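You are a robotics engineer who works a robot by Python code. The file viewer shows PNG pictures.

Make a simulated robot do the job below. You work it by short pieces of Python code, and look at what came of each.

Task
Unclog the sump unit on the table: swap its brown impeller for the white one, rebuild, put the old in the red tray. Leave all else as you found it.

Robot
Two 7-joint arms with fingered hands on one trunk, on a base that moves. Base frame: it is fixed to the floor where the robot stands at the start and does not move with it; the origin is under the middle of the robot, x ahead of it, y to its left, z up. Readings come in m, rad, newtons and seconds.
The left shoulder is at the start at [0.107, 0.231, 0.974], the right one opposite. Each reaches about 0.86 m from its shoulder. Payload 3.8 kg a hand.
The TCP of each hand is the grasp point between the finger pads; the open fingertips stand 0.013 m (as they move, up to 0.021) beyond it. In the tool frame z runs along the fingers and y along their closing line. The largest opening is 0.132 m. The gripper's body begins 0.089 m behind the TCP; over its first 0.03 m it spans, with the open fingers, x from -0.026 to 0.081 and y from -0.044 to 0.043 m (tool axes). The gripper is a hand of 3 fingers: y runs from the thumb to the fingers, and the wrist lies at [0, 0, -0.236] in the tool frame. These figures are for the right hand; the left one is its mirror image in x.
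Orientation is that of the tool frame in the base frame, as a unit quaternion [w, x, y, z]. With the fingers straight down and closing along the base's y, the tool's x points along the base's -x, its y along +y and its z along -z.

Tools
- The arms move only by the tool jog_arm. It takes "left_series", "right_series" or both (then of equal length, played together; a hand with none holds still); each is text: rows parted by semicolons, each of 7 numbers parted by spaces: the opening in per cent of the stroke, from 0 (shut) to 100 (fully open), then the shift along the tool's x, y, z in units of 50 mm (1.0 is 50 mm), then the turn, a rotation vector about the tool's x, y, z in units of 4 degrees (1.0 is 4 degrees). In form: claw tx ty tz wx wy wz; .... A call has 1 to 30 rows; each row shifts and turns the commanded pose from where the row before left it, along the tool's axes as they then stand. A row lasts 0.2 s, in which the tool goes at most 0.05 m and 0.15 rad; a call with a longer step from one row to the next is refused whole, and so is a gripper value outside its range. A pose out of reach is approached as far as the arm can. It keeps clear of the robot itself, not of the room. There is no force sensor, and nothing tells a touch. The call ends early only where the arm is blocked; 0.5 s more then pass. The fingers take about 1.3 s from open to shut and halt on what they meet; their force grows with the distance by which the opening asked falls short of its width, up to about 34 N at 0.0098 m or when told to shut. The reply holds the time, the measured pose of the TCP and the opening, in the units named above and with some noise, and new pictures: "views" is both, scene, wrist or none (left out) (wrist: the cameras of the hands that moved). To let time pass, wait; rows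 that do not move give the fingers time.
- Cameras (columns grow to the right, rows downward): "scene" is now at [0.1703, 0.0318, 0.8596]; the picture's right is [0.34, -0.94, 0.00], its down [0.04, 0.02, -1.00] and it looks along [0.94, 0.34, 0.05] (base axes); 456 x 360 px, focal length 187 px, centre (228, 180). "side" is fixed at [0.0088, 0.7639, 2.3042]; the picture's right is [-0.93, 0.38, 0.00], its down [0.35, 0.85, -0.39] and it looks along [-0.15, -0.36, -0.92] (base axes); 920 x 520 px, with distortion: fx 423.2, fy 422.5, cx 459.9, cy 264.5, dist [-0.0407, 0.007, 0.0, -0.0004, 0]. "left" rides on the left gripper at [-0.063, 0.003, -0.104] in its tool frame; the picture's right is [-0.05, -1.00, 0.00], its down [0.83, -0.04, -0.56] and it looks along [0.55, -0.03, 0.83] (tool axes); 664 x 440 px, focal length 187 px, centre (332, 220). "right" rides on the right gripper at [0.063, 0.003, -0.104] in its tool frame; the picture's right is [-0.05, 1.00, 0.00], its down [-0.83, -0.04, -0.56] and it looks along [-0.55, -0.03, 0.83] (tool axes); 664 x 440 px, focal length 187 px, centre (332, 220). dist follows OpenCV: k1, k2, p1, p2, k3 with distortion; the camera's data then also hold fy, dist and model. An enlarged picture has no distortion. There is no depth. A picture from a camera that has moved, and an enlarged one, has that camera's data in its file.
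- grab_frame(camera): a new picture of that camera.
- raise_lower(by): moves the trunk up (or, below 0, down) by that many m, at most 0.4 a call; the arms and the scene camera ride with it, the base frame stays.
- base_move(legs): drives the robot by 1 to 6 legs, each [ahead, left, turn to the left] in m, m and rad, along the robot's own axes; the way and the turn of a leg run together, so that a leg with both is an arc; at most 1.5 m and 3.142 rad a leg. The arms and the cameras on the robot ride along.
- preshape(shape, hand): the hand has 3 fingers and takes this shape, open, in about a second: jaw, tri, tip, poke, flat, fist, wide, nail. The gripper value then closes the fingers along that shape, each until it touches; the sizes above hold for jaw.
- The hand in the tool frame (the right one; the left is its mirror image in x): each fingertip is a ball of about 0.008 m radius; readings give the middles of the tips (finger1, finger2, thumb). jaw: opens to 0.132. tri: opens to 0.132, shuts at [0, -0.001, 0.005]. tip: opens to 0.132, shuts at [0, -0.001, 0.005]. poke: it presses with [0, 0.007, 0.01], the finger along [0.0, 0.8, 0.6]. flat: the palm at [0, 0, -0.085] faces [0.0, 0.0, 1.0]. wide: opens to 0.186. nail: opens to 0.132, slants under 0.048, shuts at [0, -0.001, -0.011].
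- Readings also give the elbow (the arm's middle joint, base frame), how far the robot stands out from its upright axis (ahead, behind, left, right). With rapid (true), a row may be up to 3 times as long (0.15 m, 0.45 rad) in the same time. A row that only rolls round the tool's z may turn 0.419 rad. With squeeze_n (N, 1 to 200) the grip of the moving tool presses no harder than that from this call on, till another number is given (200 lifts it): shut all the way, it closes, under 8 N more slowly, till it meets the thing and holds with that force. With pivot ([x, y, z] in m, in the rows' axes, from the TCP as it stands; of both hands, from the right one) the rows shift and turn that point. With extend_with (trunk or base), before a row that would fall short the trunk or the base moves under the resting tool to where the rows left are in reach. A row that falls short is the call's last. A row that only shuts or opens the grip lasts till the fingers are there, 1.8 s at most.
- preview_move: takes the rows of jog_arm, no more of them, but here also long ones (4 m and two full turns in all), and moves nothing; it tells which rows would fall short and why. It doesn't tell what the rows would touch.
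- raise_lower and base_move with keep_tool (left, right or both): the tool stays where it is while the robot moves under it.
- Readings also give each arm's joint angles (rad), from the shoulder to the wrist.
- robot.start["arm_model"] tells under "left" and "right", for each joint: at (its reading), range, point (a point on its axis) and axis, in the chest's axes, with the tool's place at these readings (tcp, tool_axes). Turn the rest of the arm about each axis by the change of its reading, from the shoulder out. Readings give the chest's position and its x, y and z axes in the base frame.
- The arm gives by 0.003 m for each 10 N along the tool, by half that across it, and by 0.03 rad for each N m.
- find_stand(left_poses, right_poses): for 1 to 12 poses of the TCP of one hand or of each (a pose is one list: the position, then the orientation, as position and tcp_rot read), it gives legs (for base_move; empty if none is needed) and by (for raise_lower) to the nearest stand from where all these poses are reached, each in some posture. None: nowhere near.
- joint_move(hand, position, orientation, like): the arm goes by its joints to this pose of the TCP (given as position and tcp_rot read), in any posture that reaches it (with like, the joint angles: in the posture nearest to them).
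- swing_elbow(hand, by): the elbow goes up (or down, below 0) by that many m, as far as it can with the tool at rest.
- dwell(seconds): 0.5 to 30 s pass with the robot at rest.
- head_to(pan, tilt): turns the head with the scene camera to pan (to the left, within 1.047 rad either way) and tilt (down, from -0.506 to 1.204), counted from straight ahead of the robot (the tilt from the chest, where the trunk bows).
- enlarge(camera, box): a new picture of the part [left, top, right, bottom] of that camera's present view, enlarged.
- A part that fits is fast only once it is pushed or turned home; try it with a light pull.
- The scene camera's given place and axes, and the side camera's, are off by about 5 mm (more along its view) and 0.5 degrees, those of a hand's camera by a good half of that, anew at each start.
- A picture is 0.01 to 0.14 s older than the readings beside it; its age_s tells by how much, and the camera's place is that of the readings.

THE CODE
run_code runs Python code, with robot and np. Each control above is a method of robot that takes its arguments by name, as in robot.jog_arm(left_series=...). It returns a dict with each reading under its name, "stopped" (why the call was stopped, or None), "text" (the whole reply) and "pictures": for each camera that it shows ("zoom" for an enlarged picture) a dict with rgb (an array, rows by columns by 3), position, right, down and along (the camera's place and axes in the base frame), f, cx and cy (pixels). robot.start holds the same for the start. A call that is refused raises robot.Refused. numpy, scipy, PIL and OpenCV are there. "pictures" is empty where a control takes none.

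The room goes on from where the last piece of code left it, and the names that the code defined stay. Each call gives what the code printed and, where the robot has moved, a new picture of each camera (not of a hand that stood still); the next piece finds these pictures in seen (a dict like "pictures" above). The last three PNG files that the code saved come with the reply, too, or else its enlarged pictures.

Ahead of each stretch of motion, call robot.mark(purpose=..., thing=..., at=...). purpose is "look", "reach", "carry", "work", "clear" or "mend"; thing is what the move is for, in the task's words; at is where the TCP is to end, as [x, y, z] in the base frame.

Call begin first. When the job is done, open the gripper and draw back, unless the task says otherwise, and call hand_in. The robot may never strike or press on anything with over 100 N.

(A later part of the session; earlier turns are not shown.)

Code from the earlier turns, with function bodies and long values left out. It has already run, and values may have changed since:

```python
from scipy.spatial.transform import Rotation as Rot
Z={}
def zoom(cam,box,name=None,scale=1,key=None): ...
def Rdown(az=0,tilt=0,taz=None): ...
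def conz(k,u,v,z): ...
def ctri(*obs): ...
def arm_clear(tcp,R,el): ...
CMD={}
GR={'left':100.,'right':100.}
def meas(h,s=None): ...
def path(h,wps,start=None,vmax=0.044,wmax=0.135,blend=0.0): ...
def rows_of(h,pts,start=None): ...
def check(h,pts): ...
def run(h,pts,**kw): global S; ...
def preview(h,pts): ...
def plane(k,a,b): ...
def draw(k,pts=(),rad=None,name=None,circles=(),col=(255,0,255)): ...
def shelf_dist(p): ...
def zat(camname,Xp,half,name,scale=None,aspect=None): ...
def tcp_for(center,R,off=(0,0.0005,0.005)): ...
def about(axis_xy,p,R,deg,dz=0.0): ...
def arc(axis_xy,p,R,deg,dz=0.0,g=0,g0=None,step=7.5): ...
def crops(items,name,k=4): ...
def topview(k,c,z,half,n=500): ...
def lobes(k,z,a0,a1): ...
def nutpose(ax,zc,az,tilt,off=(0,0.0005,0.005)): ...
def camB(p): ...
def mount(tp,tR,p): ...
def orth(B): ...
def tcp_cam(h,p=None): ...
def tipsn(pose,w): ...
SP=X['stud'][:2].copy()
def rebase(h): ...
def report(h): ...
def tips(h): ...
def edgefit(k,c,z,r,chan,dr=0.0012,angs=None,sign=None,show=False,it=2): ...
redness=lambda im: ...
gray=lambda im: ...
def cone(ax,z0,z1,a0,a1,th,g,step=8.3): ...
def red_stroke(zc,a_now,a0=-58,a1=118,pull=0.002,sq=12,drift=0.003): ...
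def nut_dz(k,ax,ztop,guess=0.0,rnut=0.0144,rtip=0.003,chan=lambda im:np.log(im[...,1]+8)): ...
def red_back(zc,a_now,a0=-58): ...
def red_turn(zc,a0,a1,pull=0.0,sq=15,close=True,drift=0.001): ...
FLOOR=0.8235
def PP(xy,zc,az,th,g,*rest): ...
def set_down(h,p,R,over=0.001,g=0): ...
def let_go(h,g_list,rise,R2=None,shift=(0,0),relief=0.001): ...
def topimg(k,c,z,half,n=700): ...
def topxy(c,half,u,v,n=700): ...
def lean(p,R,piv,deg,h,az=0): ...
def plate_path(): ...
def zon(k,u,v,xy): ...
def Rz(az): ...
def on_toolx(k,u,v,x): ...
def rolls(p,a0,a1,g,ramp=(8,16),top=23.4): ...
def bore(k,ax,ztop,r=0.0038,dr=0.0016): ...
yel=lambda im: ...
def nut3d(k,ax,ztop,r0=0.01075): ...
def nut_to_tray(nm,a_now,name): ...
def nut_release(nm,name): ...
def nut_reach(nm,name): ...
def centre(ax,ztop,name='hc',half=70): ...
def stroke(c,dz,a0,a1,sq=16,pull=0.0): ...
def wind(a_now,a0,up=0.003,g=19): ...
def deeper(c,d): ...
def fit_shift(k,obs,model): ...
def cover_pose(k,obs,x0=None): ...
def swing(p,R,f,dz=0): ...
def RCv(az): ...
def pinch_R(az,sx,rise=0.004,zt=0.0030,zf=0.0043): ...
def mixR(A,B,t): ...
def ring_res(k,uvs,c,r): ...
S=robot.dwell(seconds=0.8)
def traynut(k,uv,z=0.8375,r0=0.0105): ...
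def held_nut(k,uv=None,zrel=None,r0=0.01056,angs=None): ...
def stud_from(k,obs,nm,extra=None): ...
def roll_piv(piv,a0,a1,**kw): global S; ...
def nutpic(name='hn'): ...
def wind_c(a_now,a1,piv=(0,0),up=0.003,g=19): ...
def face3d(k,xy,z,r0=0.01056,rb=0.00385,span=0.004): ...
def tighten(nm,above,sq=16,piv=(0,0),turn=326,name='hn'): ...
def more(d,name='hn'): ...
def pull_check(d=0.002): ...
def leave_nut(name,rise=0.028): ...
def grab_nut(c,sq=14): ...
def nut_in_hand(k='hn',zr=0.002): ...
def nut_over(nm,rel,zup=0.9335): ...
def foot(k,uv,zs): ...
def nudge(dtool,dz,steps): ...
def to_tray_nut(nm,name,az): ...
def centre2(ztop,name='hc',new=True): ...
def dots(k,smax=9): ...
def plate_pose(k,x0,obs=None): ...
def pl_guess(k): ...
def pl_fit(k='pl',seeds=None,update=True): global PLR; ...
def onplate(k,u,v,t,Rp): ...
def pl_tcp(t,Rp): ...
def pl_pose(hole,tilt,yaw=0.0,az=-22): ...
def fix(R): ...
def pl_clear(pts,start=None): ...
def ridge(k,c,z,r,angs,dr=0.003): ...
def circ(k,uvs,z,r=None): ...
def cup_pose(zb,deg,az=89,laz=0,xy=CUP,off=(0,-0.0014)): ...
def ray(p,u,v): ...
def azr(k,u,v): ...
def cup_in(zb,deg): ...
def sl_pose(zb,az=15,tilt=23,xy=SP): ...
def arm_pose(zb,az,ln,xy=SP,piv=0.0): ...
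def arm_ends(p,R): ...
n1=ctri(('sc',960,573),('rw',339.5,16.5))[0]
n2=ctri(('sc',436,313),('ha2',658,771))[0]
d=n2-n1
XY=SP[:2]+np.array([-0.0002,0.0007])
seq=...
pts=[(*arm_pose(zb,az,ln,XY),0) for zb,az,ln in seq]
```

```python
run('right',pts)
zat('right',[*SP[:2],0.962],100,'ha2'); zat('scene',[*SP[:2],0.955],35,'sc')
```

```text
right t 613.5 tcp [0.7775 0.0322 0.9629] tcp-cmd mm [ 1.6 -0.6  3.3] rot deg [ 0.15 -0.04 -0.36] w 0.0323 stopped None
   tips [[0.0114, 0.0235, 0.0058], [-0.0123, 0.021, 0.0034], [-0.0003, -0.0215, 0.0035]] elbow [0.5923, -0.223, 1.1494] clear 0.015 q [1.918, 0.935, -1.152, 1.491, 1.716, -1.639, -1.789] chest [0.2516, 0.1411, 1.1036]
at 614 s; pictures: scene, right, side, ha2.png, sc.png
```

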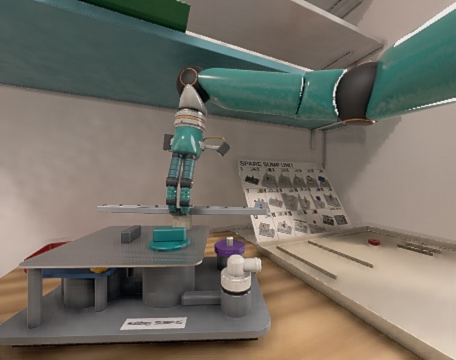

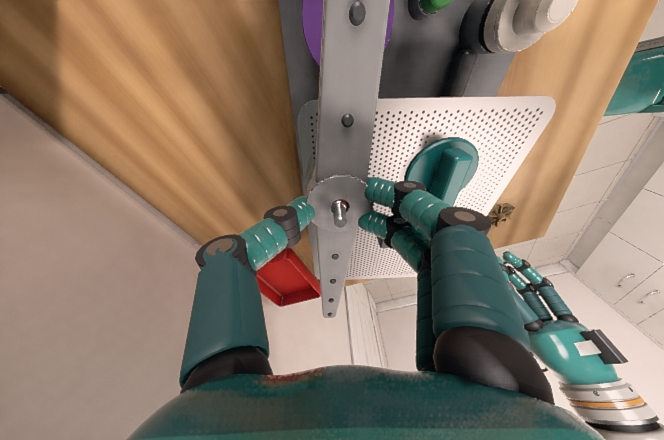

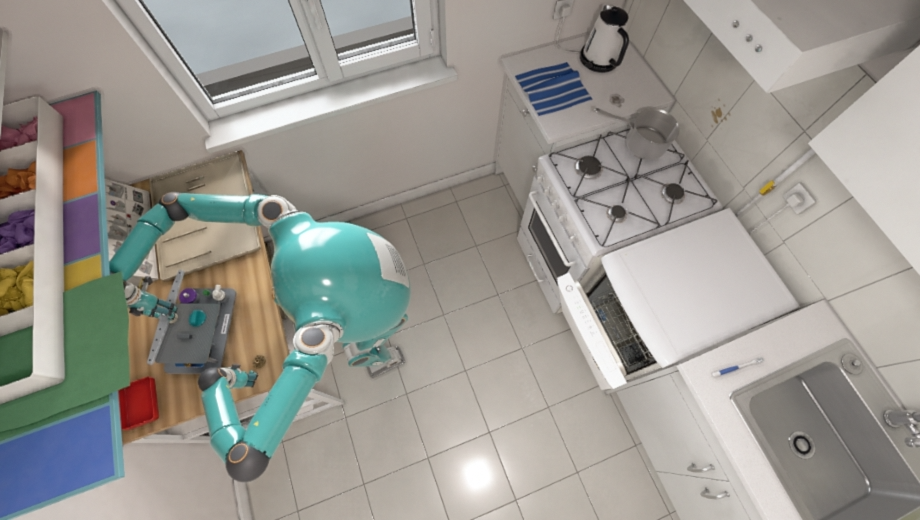

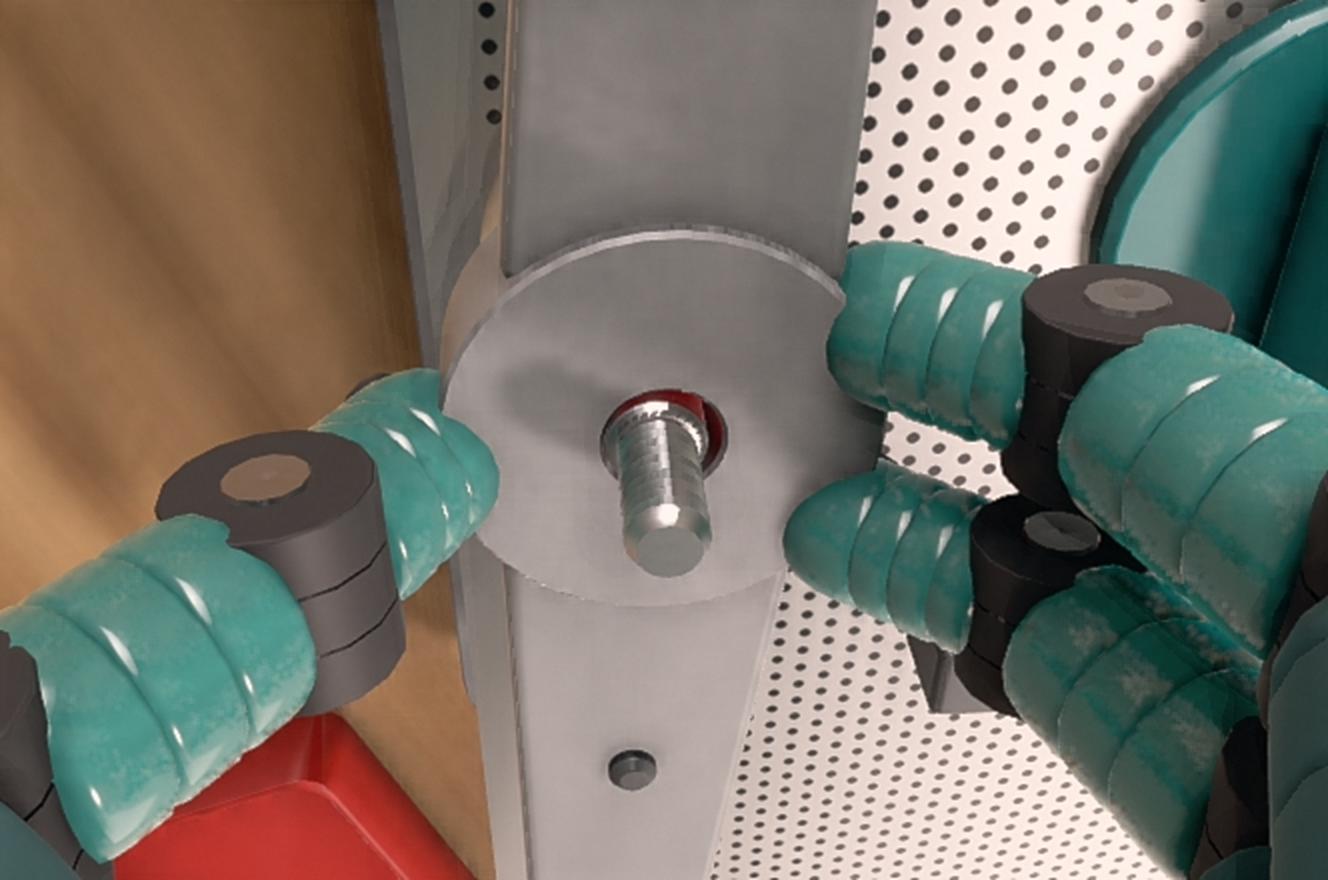

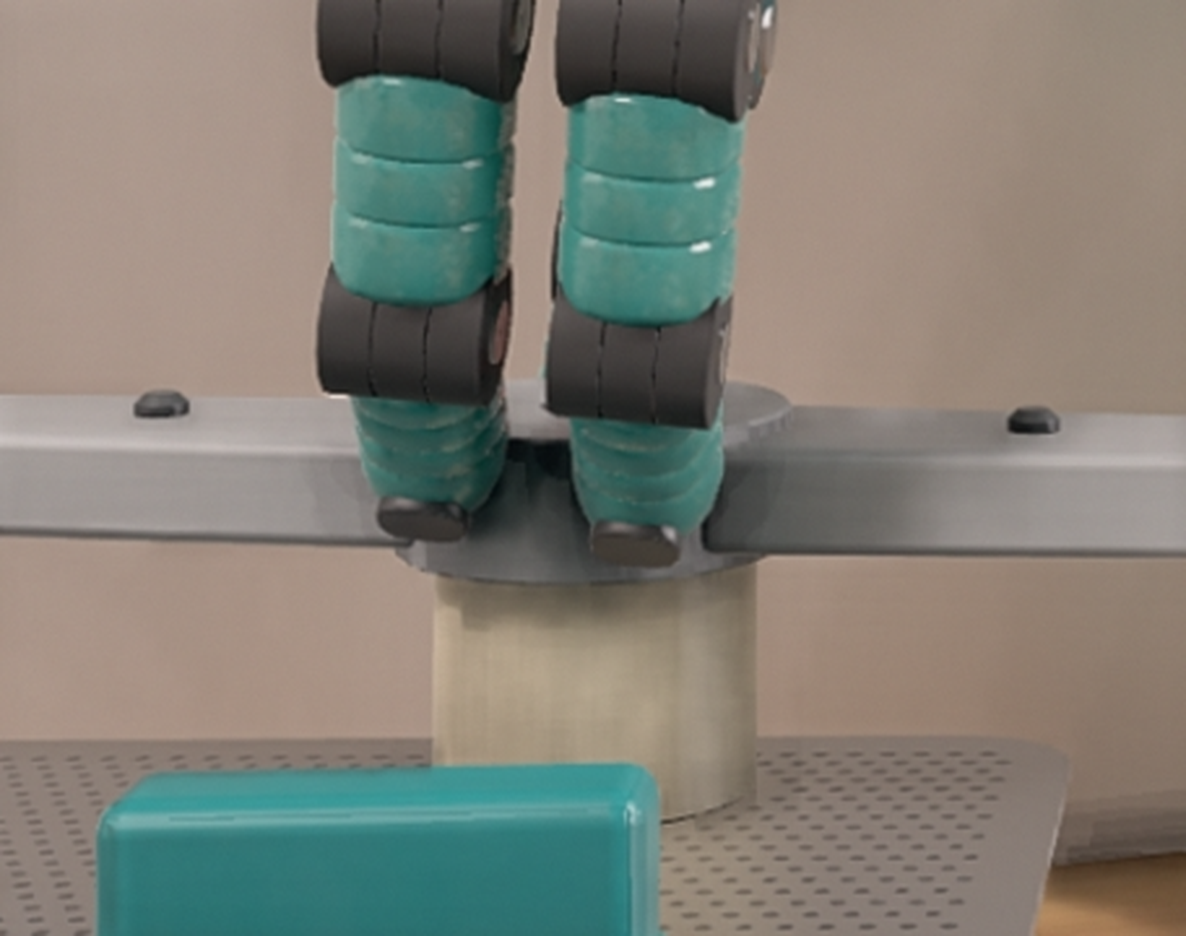

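```python
print('rail1',conz('arm0',195,360,FLOOR+0.008),conz('arm0',318,562,FLOOR+0.008))
Z['rw']=dict(seen['right'],cam='right')
A_,B_=conz('rw',358,12,0.962),conz('rw',330,315,0.962); print('arm heading',np.degrees(np.arctan2(*(B_-A_)[[1,0]])))
TT=np.array([0,-0.0227,0.0036]); F1=np.array([0.012,0.0217,0.0050]); F2=np.array([-0.012,0.0217,0.0050])
def nutR(laz,T):
    "thumb and finger 1 level; the wrist leans back T deg along -(cos,sin)(laz)"
    u=(F1-TT)/np.linalg.norm(F1-TT); zt=np.array([0,0,1.]); zt=zt-u*(zt@u); zt/=np.linalg.norm(zt); xt=np.cross(u,zt)
    return Rdown(laz,T)@np.c_[xt,u,zt].T
PM=(TT+F1)/2
def npose(xy,zc,laz,T=19,f=1.0):
    "pinch line at height zc; f=1: nut on the pinch line, f=0: nut between all three"
    R=nutR(laz,T); c=R@PM; c3=R@np.array([0,0.0003,0.0045]); d=c*f+c3*(1-f); d[2]=c[2]
    return np.r_[xy[:2],zc]-d,R
p_,R_=npose(SP,0.993,15); print(p_+np.array([TT,F1,F2])@R_.T); check('right',[(p_,R_,0)])
p,R=CMD['right']
def leanR(R,deg,az): return Rot.from_rotvec(np.array([np.sin(np.radians(az)),-np.cos(np.radians(az)),0])*np.radians(deg)).as_matrix()@R
pts=[(p+[0,0,0.0015],R,28),(p+[0,0,0.002],R,36),(p+[0,0,0.004],leanR(R,2,-20),43),(p+[-0.001,0,0.012],leanR(R,7,-20),45),(p+[-0.003,0.001,0.021],leanR(R,13,-20),45),(p+[-0.010,0.002,0.029],leanR(R,19,-15),43),(p+[-0.028,0.002,0.035],leanR(R,22,-10),40),(p+[-0.056,-0.006,0.039],leanR(R,21,-5),37)]
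check('right',pts)
for q_ in pts:
    w_=q_[2]*0.00132; T_=q_[0]+np.array([[0.012,w_/2+0.008,0.005],[-0.012,w_/2+0.008,0.005],[0,-w_/2-0.009,0.004]])@q_[1].T
    print(np.round(T_.ravel(),3),round(arm_clear(q_[0]+[0.001,0,0.002],q_[1],S['right_elbow']),4))
```

```text
rail1 [ 0.6249 -0.5563  0.8315] [ 0.6943 -0.5594  0.8315]
arm heading 64.51073480405512
[[0.7803 0.0093 0.993 ]
 [0.7684 0.0538 0.993 ]
 [0.7912 0.0534 1.0004]]
rows 1 shelf clearance 0.005 at row 0 ik err 0.0000 q [ 1.97  1.07 -1.16  1.8   1.53 -1.49 -0.39] elbow [ 0.571 -0.258  1.172]
rows 8 shelf clearance 0.005 at row 4 ik err 0.0000 q [ 1.96  1.14 -1.13  2.07  1.5  -1.55 -1.43] elbow [ 0.558 -0.276  1.177]
[0.747 0.031 0.956 0.755 0.053 0.958 0.802 0.024 0.956] 0.0151
[0.742 0.033 0.957 0.75  0.055 0.959 0.807 0.022 0.957] 0.0146
[0.738 0.034 0.958 0.746 0.057 0.96  0.811 0.021 0.96 ] 0.0124
[0.736 0.034 0.962 0.744 0.057 0.965 0.812 0.02  0.971] 0.0053
[0.735 0.035 0.967 0.743 0.058 0.97  0.81  0.021 0.984] 0.0024
[0.731 0.035 0.972 0.738 0.058 0.975 0.801 0.023 0.996] 0.0163
[0.716 0.035 0.977 0.723 0.057 0.98  0.781 0.023 1.003] 0.0222
[0.689 0.026 0.982 0.696 0.049 0.986 0.751 0.016 1.005] 0.0365
at 614 s; pictures: none, as the robot has not moved
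```

```python
p,R=CMD['right']
pts=[(p+[0,0,0.0015],R,28),(p+[0,0,0.002],R,36),(p+[0,0,0.004],leanR(R,4,-20),43),(p+[0,0,0.008],leanR(R,11,-20),45),(p+[-0.001,0.001,0.015],leanR(R,18,-18),45),(p+[-0.008,0.002,0.026],leanR(R,22,-14),43),(p+[-0.028,0.002,0.035],leanR(R,23,-10),40),(p+[-0.056,-0.006,0.040],leanR(R,21,-5),37)]
cl=check('right',pts)
for q_ in pts:
    w_=q_[2]*0.00132; T_=q_[0]+np.array([[0.012,w_/2+0.008,0.005],[-0.012,w_/2+0.008,0.005],[0,-w_/2-0.009,0.004]])@q_[1].T
    print(np.round(T_.ravel(),3),round(arm_clear(q_[0]+[0.001,0,0.002],q_[1],S['right_elbow']),4))
RN=np.array([0.7303,-0.5138]); pf,Rf=npose(RN,FLOOR+0.011,-10,21)
R1=pts[-1][1]; GR0=GR['right']; GR['right']=37
pts2=path('right',[(np.array([0.695,-0.07,1.005]),mixR(R1,Rf,0.2),36),(np.array([0.705,-0.20,0.985]),mixR(R1,Rf,0.5),35),(np.array([0.72,-0.42,0.915]),mixR(R1,Rf,0.92),34),(pf+[0,0.012,0.046],Rf,34),(pf+[0,0,0.024],Rf,34,0.016)],start=pts[-1][:2]); GR['right']=GR0
cl2=check('right',pts+pts2)
if min(cl,cl2)>0.008:
    robot.mark(purpose="clear",thing="spray arm of the sump unit",at=pts[-1][0].tolist()); run('right',pts)
    robot.mark(purpose="reach",thing="red nut of the sump unit",at=pf.tolist()); run('right',pts2)
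    zat('right',[*RN,FLOOR+0.014],70,'hr'); zat('scene',[*SP[:2],0.955],90,'sc')
```

```text
rows 8 shelf clearance 0.014 at row 3 ik err 0.0000 q [ 1.96  1.14 -1.13  2.07  1.5  -1.55 -1.43] elbow [ 0.558 -0.276  1.178]
[0.747 0.031 0.956 0.755 0.053 0.958 0.802 0.024 0.956] 0.0151
[0.742 0.033 0.957 0.75  0.055 0.959 0.807 0.022 0.957] 0.0146
[0.738 0.034 0.956 0.746 0.057 0.959 0.811 0.021 0.961] 0.0126
[0.738 0.034 0.956 0.745 0.057 0.958 0.813 0.02  0.97 ] 0.0114
[0.739 0.035 0.958 0.746 0.057 0.961 0.811 0.021 0.982] 0.0204
[0.734 0.035 0.967 0.741 0.058 0.97  0.802 0.023 0.995] 0.0238
[0.716 0.035 0.976 0.723 0.057 0.98  0.78  0.023 1.003] 0.0253
[0.689 0.026 0.983 0.696 0.049 0.987 0.751 0.016 1.006] 0.0358
rows 26 shelf clearance 0.014 at row 3 ik err 0.0000 q [ 1.4   1.8  -1.39  1.22  2.04 -0.9  -1.46] elbow [ 0.381 -0.403  1.165]
right t 616.2 tcp [0.7186 0.0253 1.0007] tcp-cmd mm [-1.3 -1.4  1.1] rot deg [ 0.   -0.03 -0.34] w 0.047 stopped None
   tips [[0.0109, 0.0314, 0.005], [-0.0125, 0.0313, 0.0053], [-0.0006, -0.0314, 0.0029]] elbow [0.5563, -0.2805, 1.1771] clear 0.039 q [1.974, 1.15, -1.129, 2.072, 1.504, -1.548, -1.428] chest [0.2512, 0.1402, 1.1029]
right t 620.3 tcp [ 0.7328 -0.516   0.8662] tcp-cmd mm [-1.2 -0.3  1.6] rot deg [ 0.21 -0.13 -0.19] w 0.0446 stopped None
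   tips [[0.013, 0.0299, 0.0043], [-0.0116, 0.0296, 0.0046], [-0.0004, -0.031, 0.0036]] elbow [0.3808, -0.4072, 1.1692] clear 0.146 q [1.412, 1.801, -1.412, 1.22, 2.053, -0.895, -1.461] chest [0.2486, 0.1408, 1.1044]
at 620 s; pictures: scene, right, side, hr.png, sc.png
```

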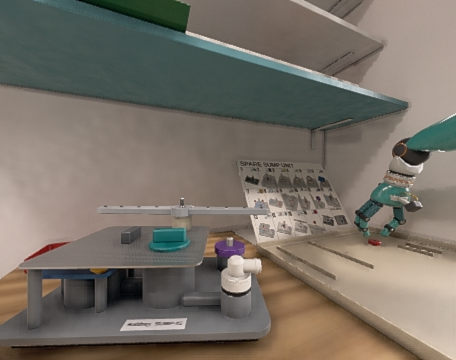

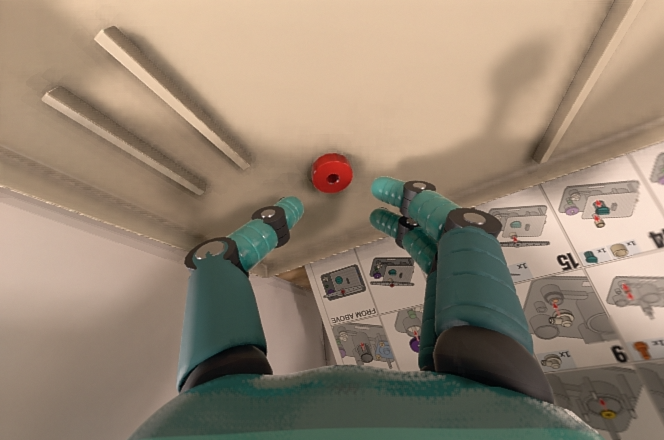

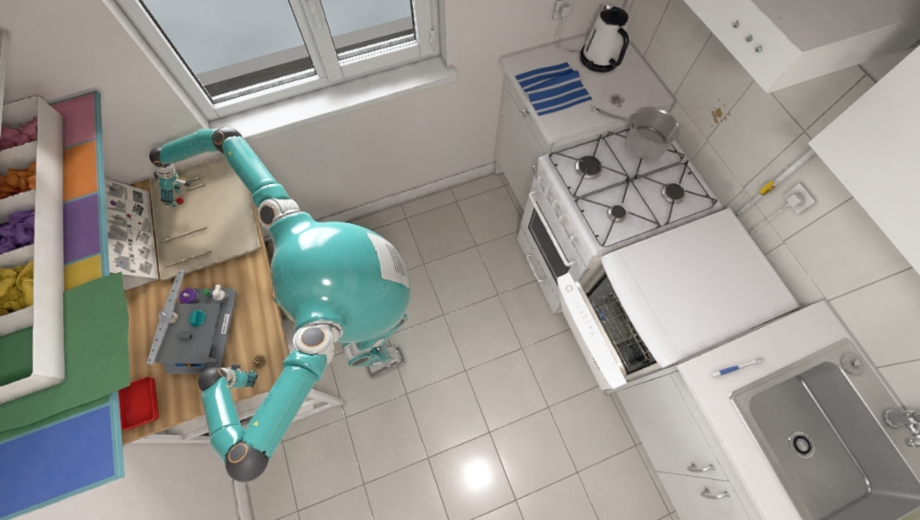

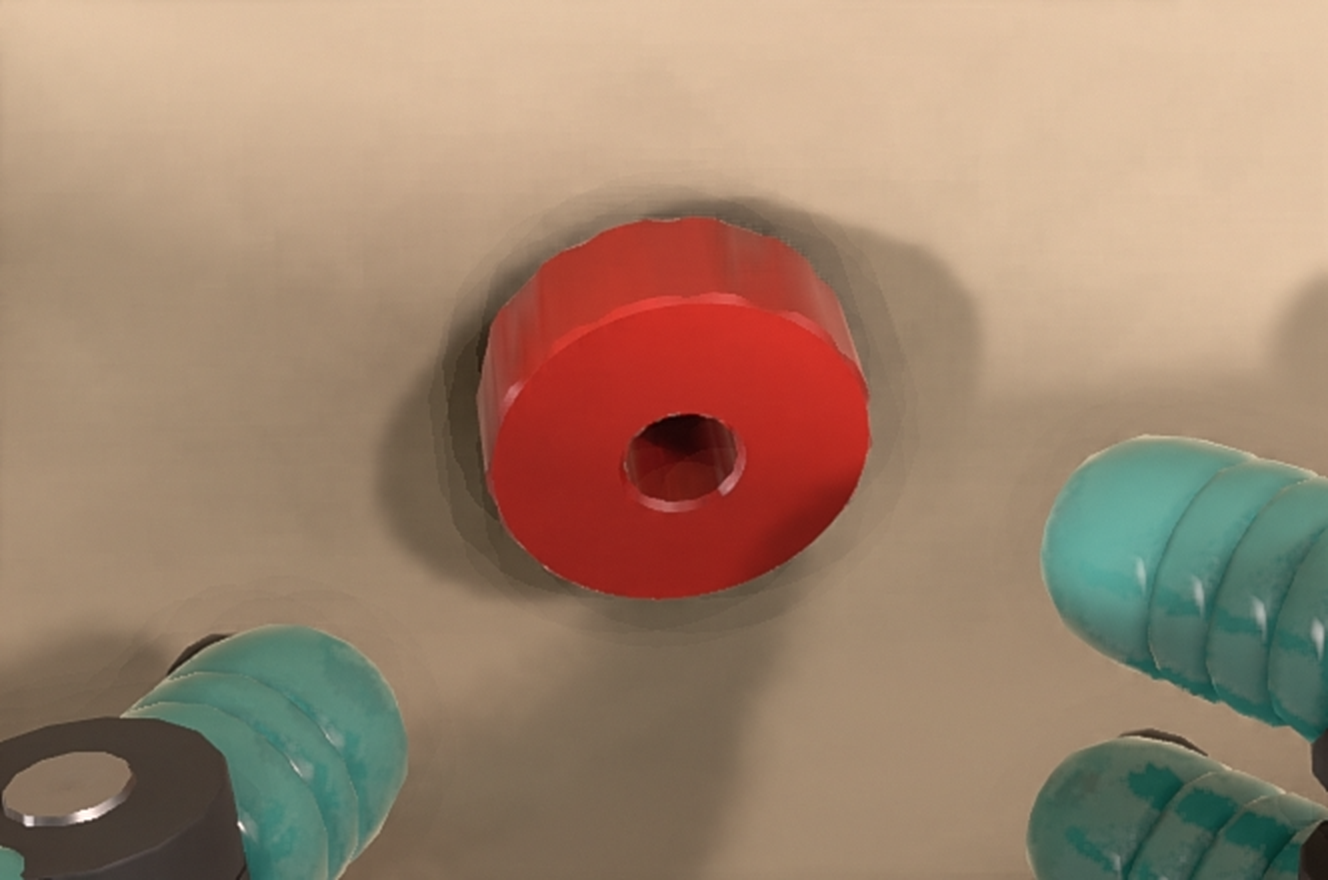

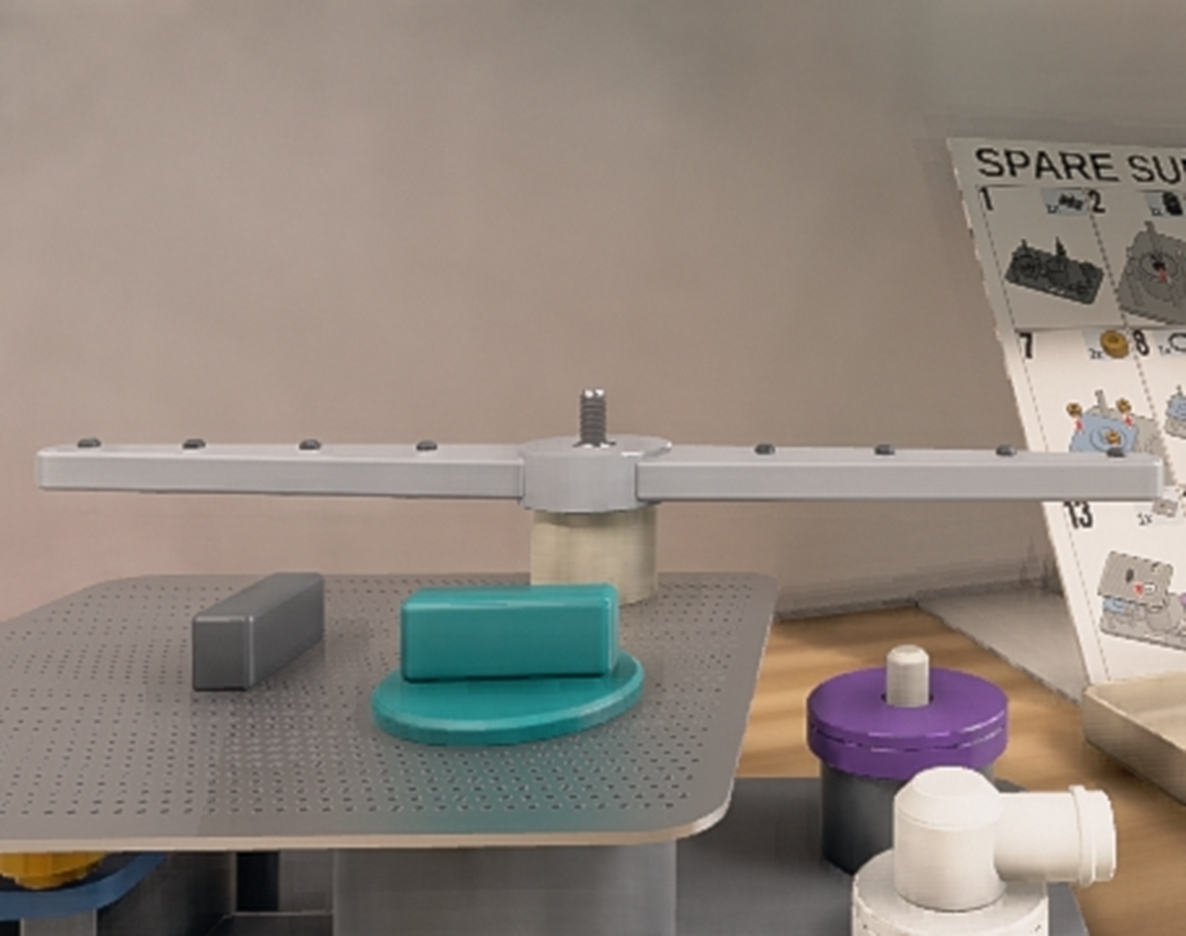

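```python
zt=FLOOR+0.0145
print(circ('hr',[(494,470),(512,405),(570,342),(640,308),(710,304),(790,322),(850,368),(869,430),(845,505),(770,572),(660,599),(570,580),(512,530)],zt))
print(circ('hr',[(620,470),(640,430),(690,411),(732,425),(747,455),(728,495),(680,514),(636,502)],zt))
print(tips('right'))
zat('scene',[*RN,0.845],22,'sc'); draw('sc',tips('right'),0.008,circles=[((*RN,zt),0.015),((*RN,FLOOR),0.009)])
```

```text
(array([ 0.7323, -0.5136,  0.838 ]), np.float64(0.014679432085765914), np.float64(0.0002930787313458801))
(array([ 0.7325, -0.5136,  0.838 ]), np.float64(0.005070115749769672), np.float64(0.000112641973497642))
[[ 0.7354 -0.4836  0.8615]
 [ 0.7561 -0.4941  0.8695]
 [ 0.7221 -0.5445  0.8591]]
at 620 s; pictures: sc.png
```

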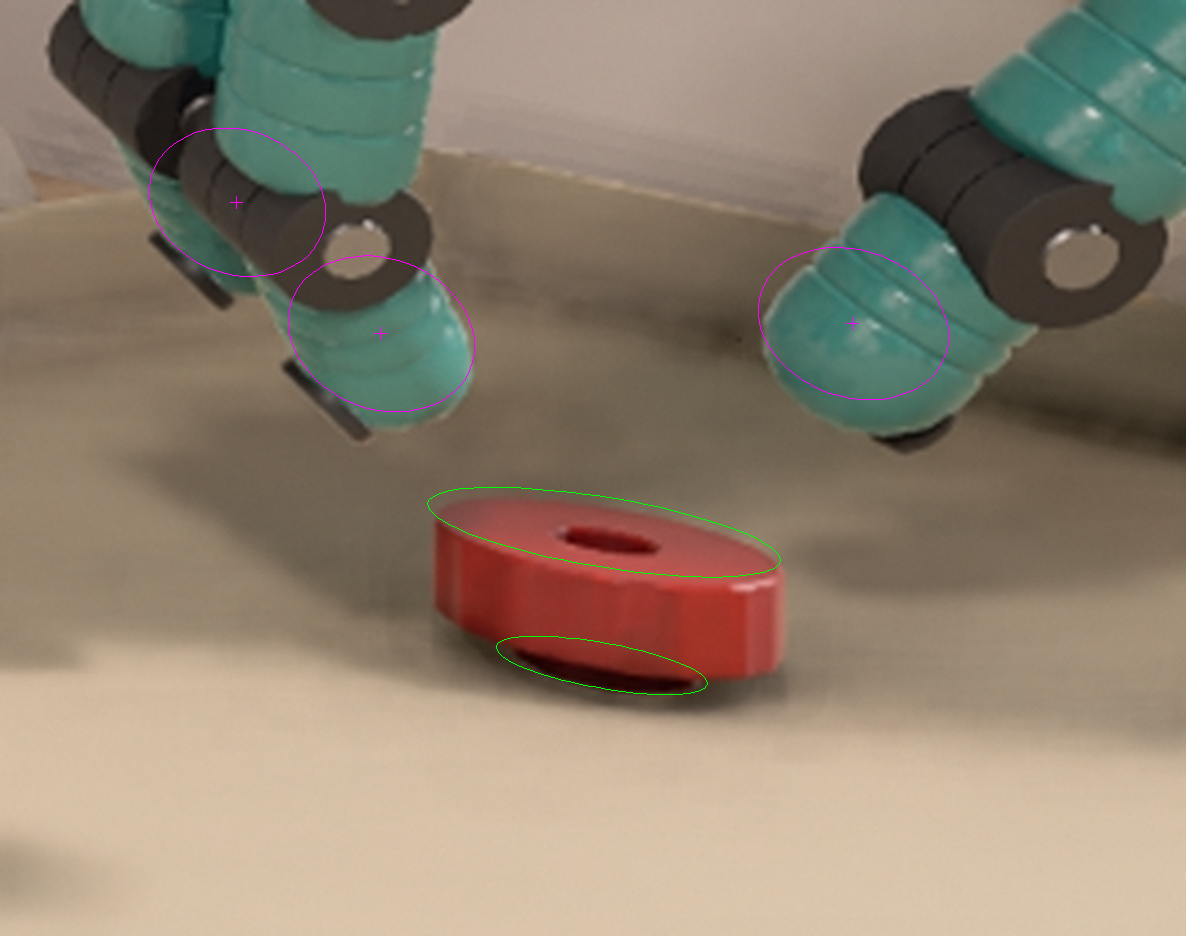

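```python
RN=np.array([0.7314,-0.5137])
p,R=CMD['right']; pt,Rt=tcp_cam('right')
tgt,_=npose(RN,FLOOR+0.0012+0.0100,-10,21); d_=tgt-pt; print(tgt,d_); d_[:2]*=0.8
pg=p+d_
run('right',[(pg+[0,0,0.014],R,32),(pg+[0,0,0.004],R,30),(pg+[0,0,0.0005],R,28)]); print(tips('right'))
zat('right',[*RN,FLOOR+0.014],70,'hr'); zat('scene',[*RN,0.84],22,'sc')
```

```text
[ 0.7351 -0.5156  0.8408] [ 0.0023  0.0004 -0.0254]
right t 621.3 tcp [ 0.7344 -0.5148  0.8412] tcp-cmd mm [-1.5  0.5  1.5] rot deg [ 0.06 -0.21 -0.23] w 0.0344 stopped None
   tips [[0.0119, 0.0238, 0.0037], [-0.0119, 0.024, 0.0036], [0.0006, -0.0224, 0.0015]] elbow [0.3871, -0.402, 1.157] clear 0.168 q [1.367, 1.77, -1.419, 1.21, 2.065, -0.84, -1.468] chest [0.2485, 0.1408, 1.1044]
[[ 0.7353 -0.4883  0.8366]
 [ 0.7553 -0.4981  0.8449]
 [ 0.7255 -0.5349  0.8368]]
at 621 s; pictures: scene, right, side, hr.png, sc.png
```

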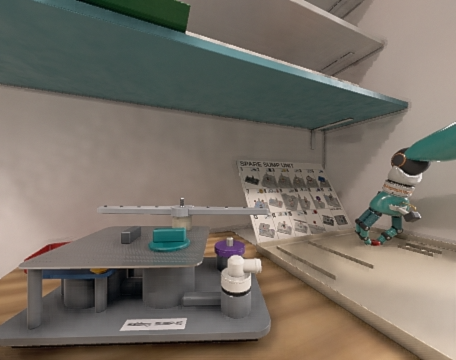

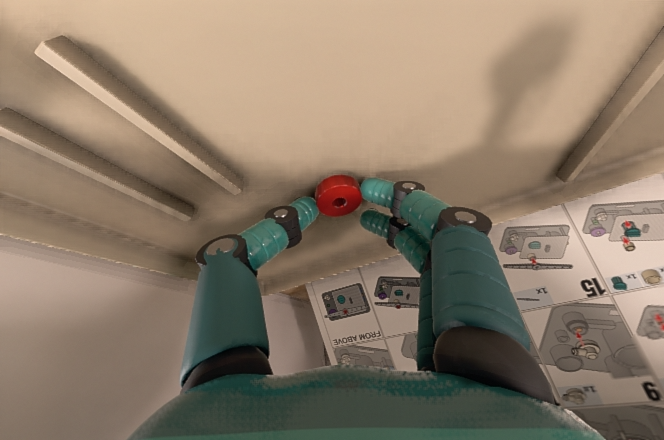

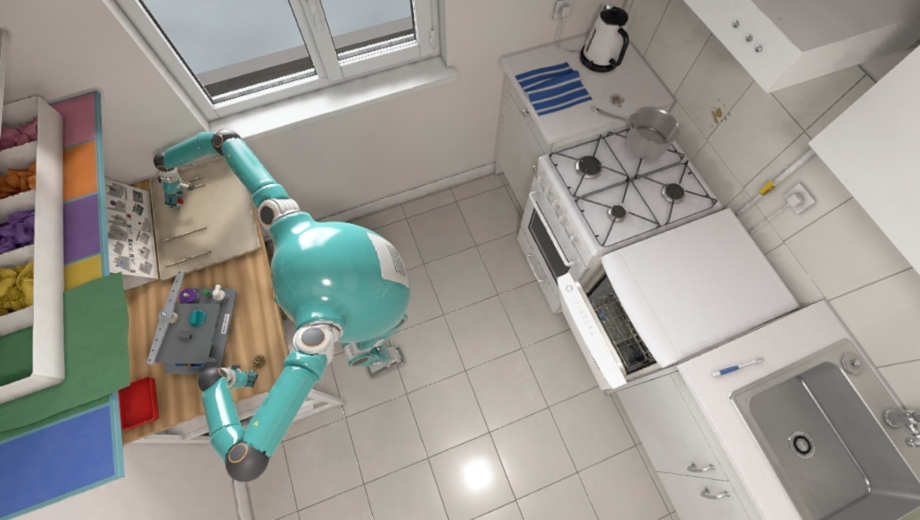

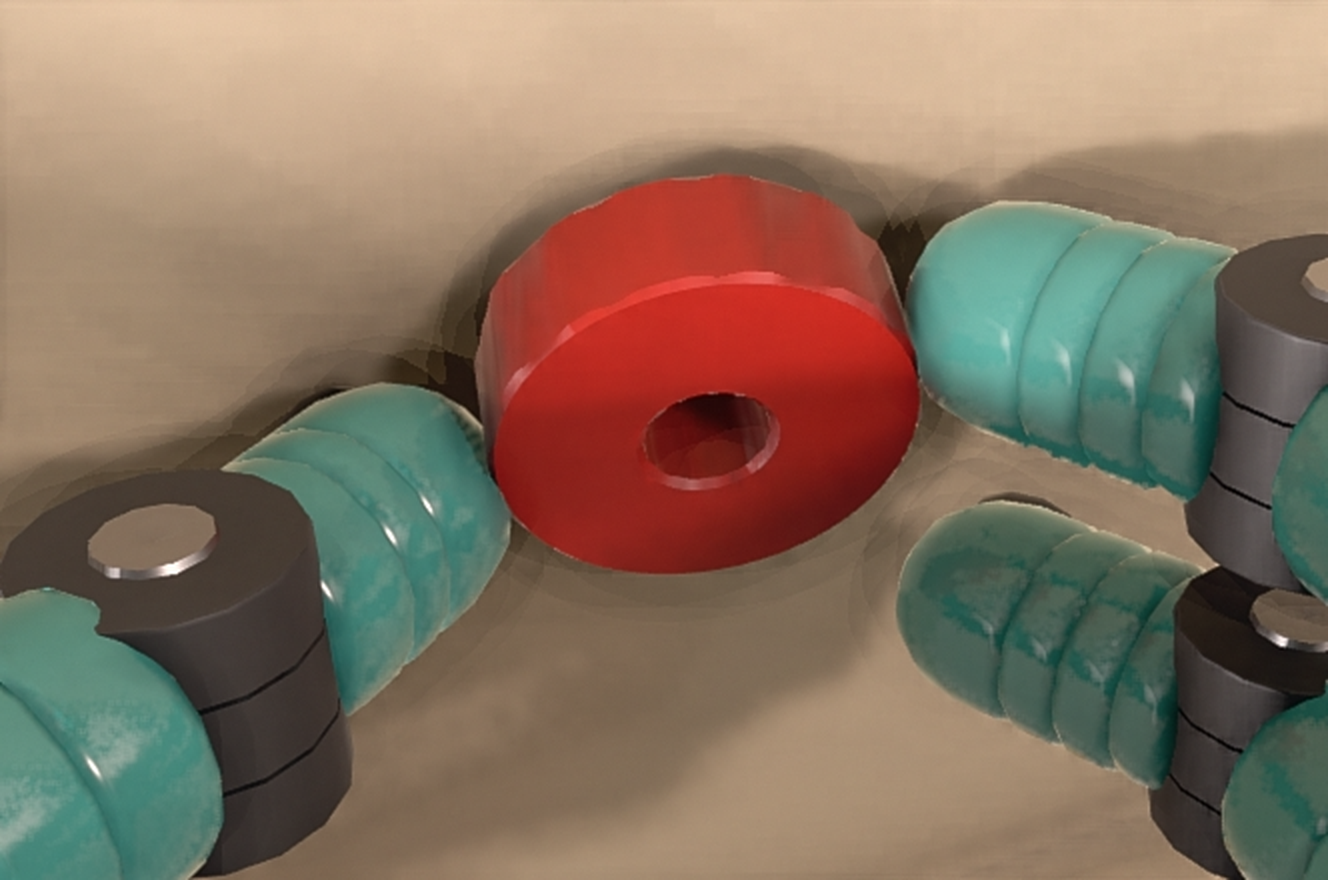

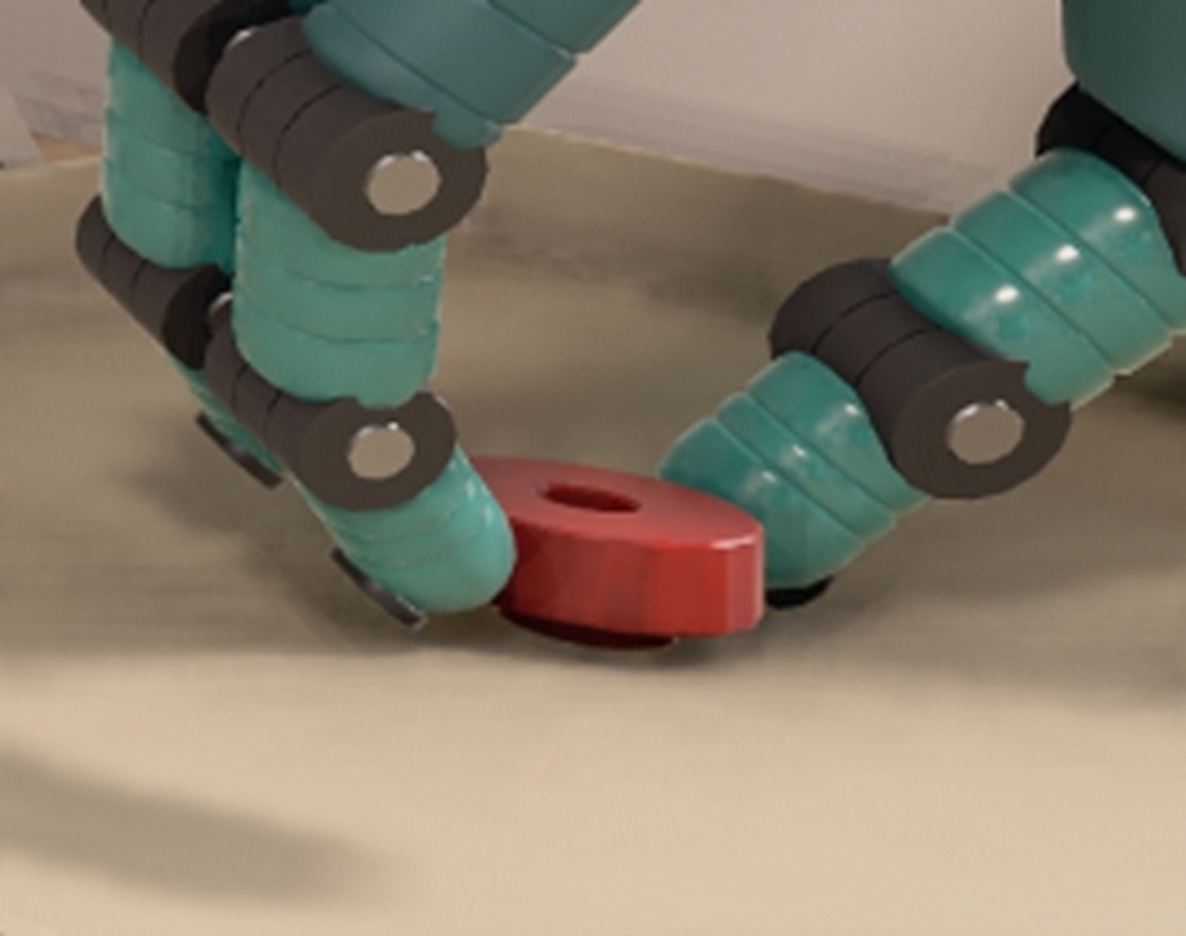

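```python
p,R=CMD['right']; pg=p+[0,0,-0.0007]
run('right',[(pg,R,12),(pg,R,12),(pg,R,12)],squeeze_n=10); print(tips('right'))
zat('right',[*RN,FLOOR+0.014],70,'hr'); zat('scene',[*RN,0.84],22,'sc')
```

```text
right t 622.6 tcp [ 0.7346 -0.5164  0.8412] tcp-cmd mm [-1.3 -1.1  2.1] rot deg [-0.01 -0.29 -0.25] w 0.0241 stopped None
   tips [[0.0117, 0.0196, 0.0044], [-0.0122, 0.0133, 0.0022], [0.0, -0.0195, 0.0032]] elbow [0.3866, -0.4037, 1.1575] clear 0.169 q [1.367, 1.768, -1.419, 1.206, 2.065, -0.838, -1.468] chest [0.2482, 0.141, 1.1044]
[[ 0.7342 -0.4939  0.8355]
 [ 0.751  -0.5095  0.8449]
 [ 0.728  -0.5342  0.8358]]
at 623 s; pictures: scene, right, side, hr.png, sc.png
```

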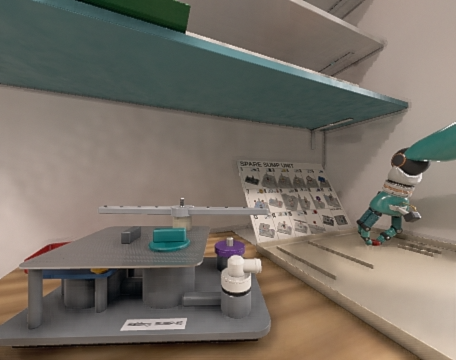

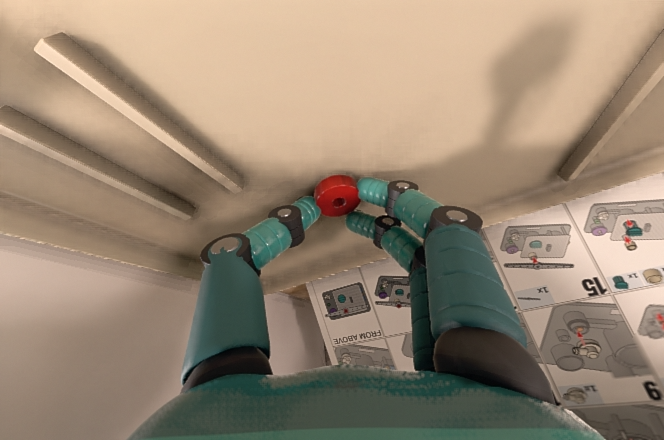

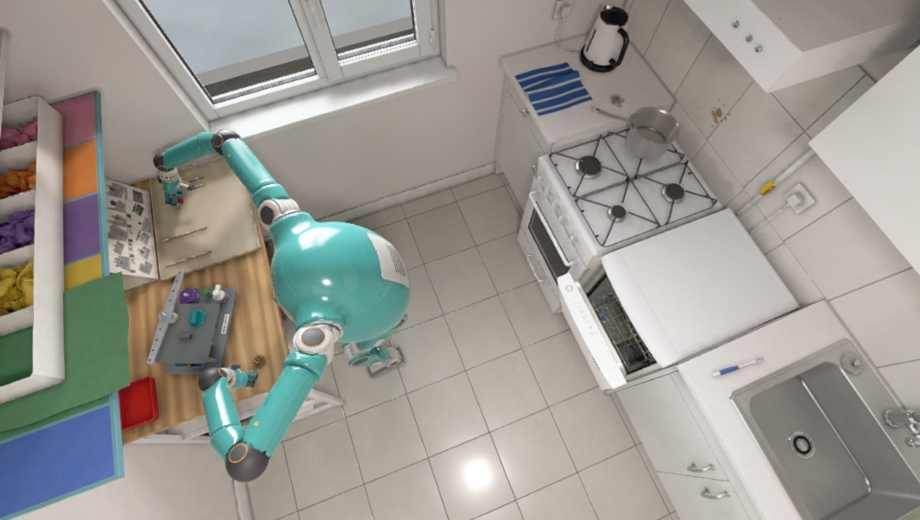

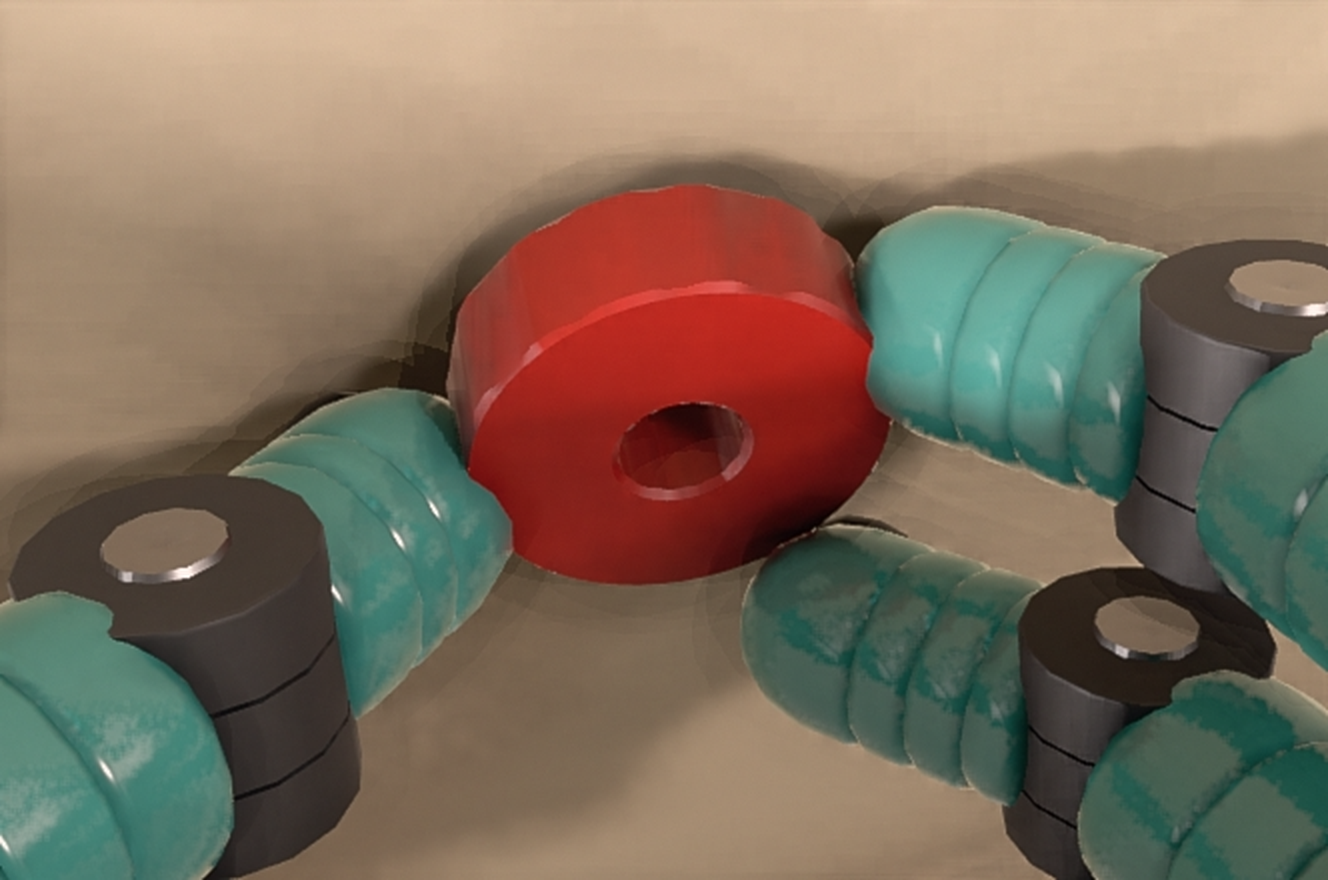

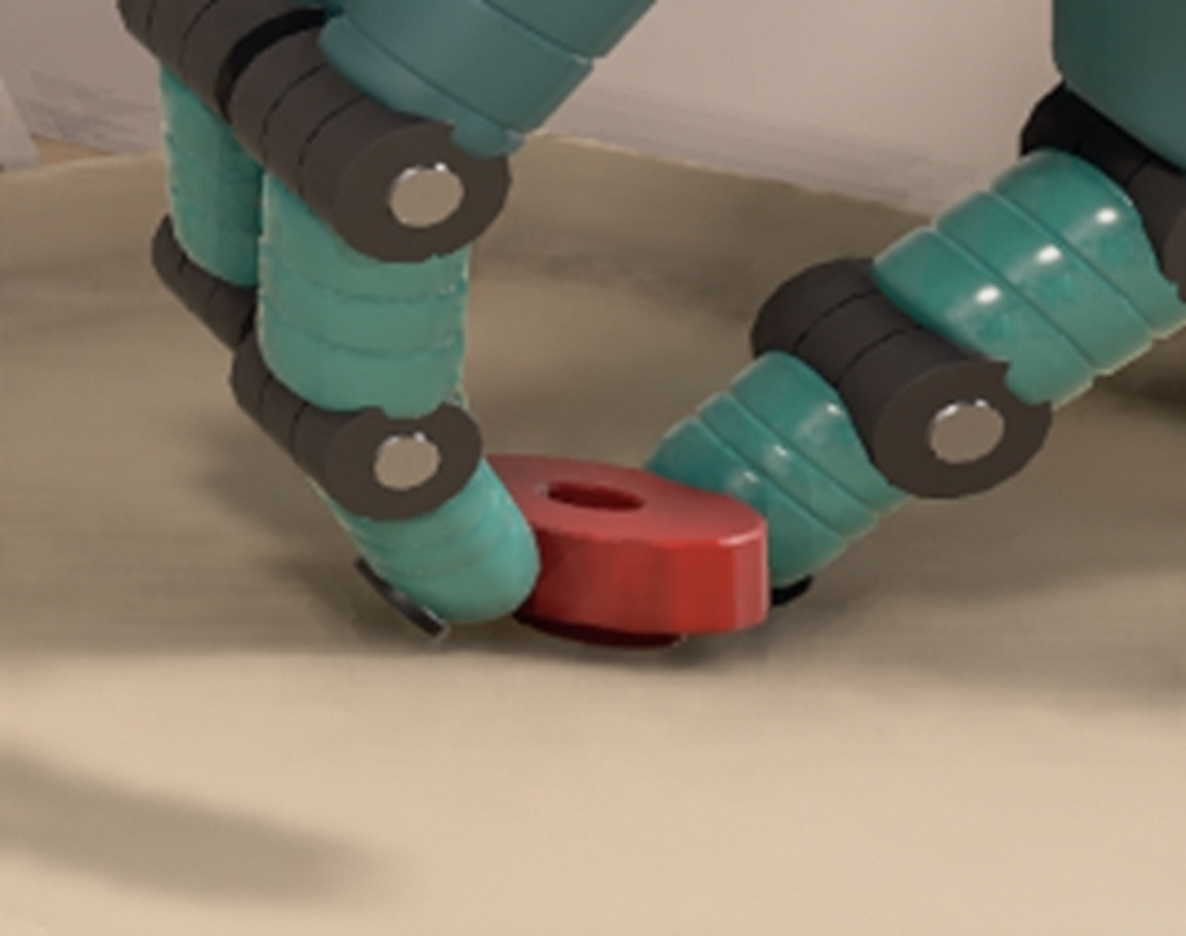

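```python
Z['hr_g']=Z['hr']
robot.mark(purpose="carry",thing="red nut of the sump unit",at=npose(SP,0.978,15,21)[0].tolist())
p,R=CMD['right']
run('right',[(p+[0,0,0.005],R,12),(p+[0,0,0.012],R,12),(p+[0,0.001,0.022],R,12)]); print(tips('right'))
zoom('right',[278,150,398,230],'hr',2); zat('scene',[*RN,0.86],22,'sc')
```

```text
right t 623.7 tcp [ 0.7343 -0.515   0.8621] tcp-cmd mm [-1.6 -0.7  1.1] rot deg [ 0.13 -0.12 -0.1 ] w 0.0228 stopped None
   tips [[0.0117, 0.0196, 0.0044], [-0.0122, 0.0145, 0.0041], [0.0001, -0.0214, 0.0038]] elbow [0.3824, -0.4016, 1.1614] clear 0.149 q [1.393, 1.792, -1.393, 1.216, 2.044, -0.89, -1.454] chest [0.2484, 0.1408, 1.1043]
[[ 0.7338 -0.4925  0.8565]
 [ 0.7518 -0.507   0.8642]
 [ 0.727  -0.5345  0.8559]]
at 624 s; pictures: scene, right, side, hr.png, sc.png
```

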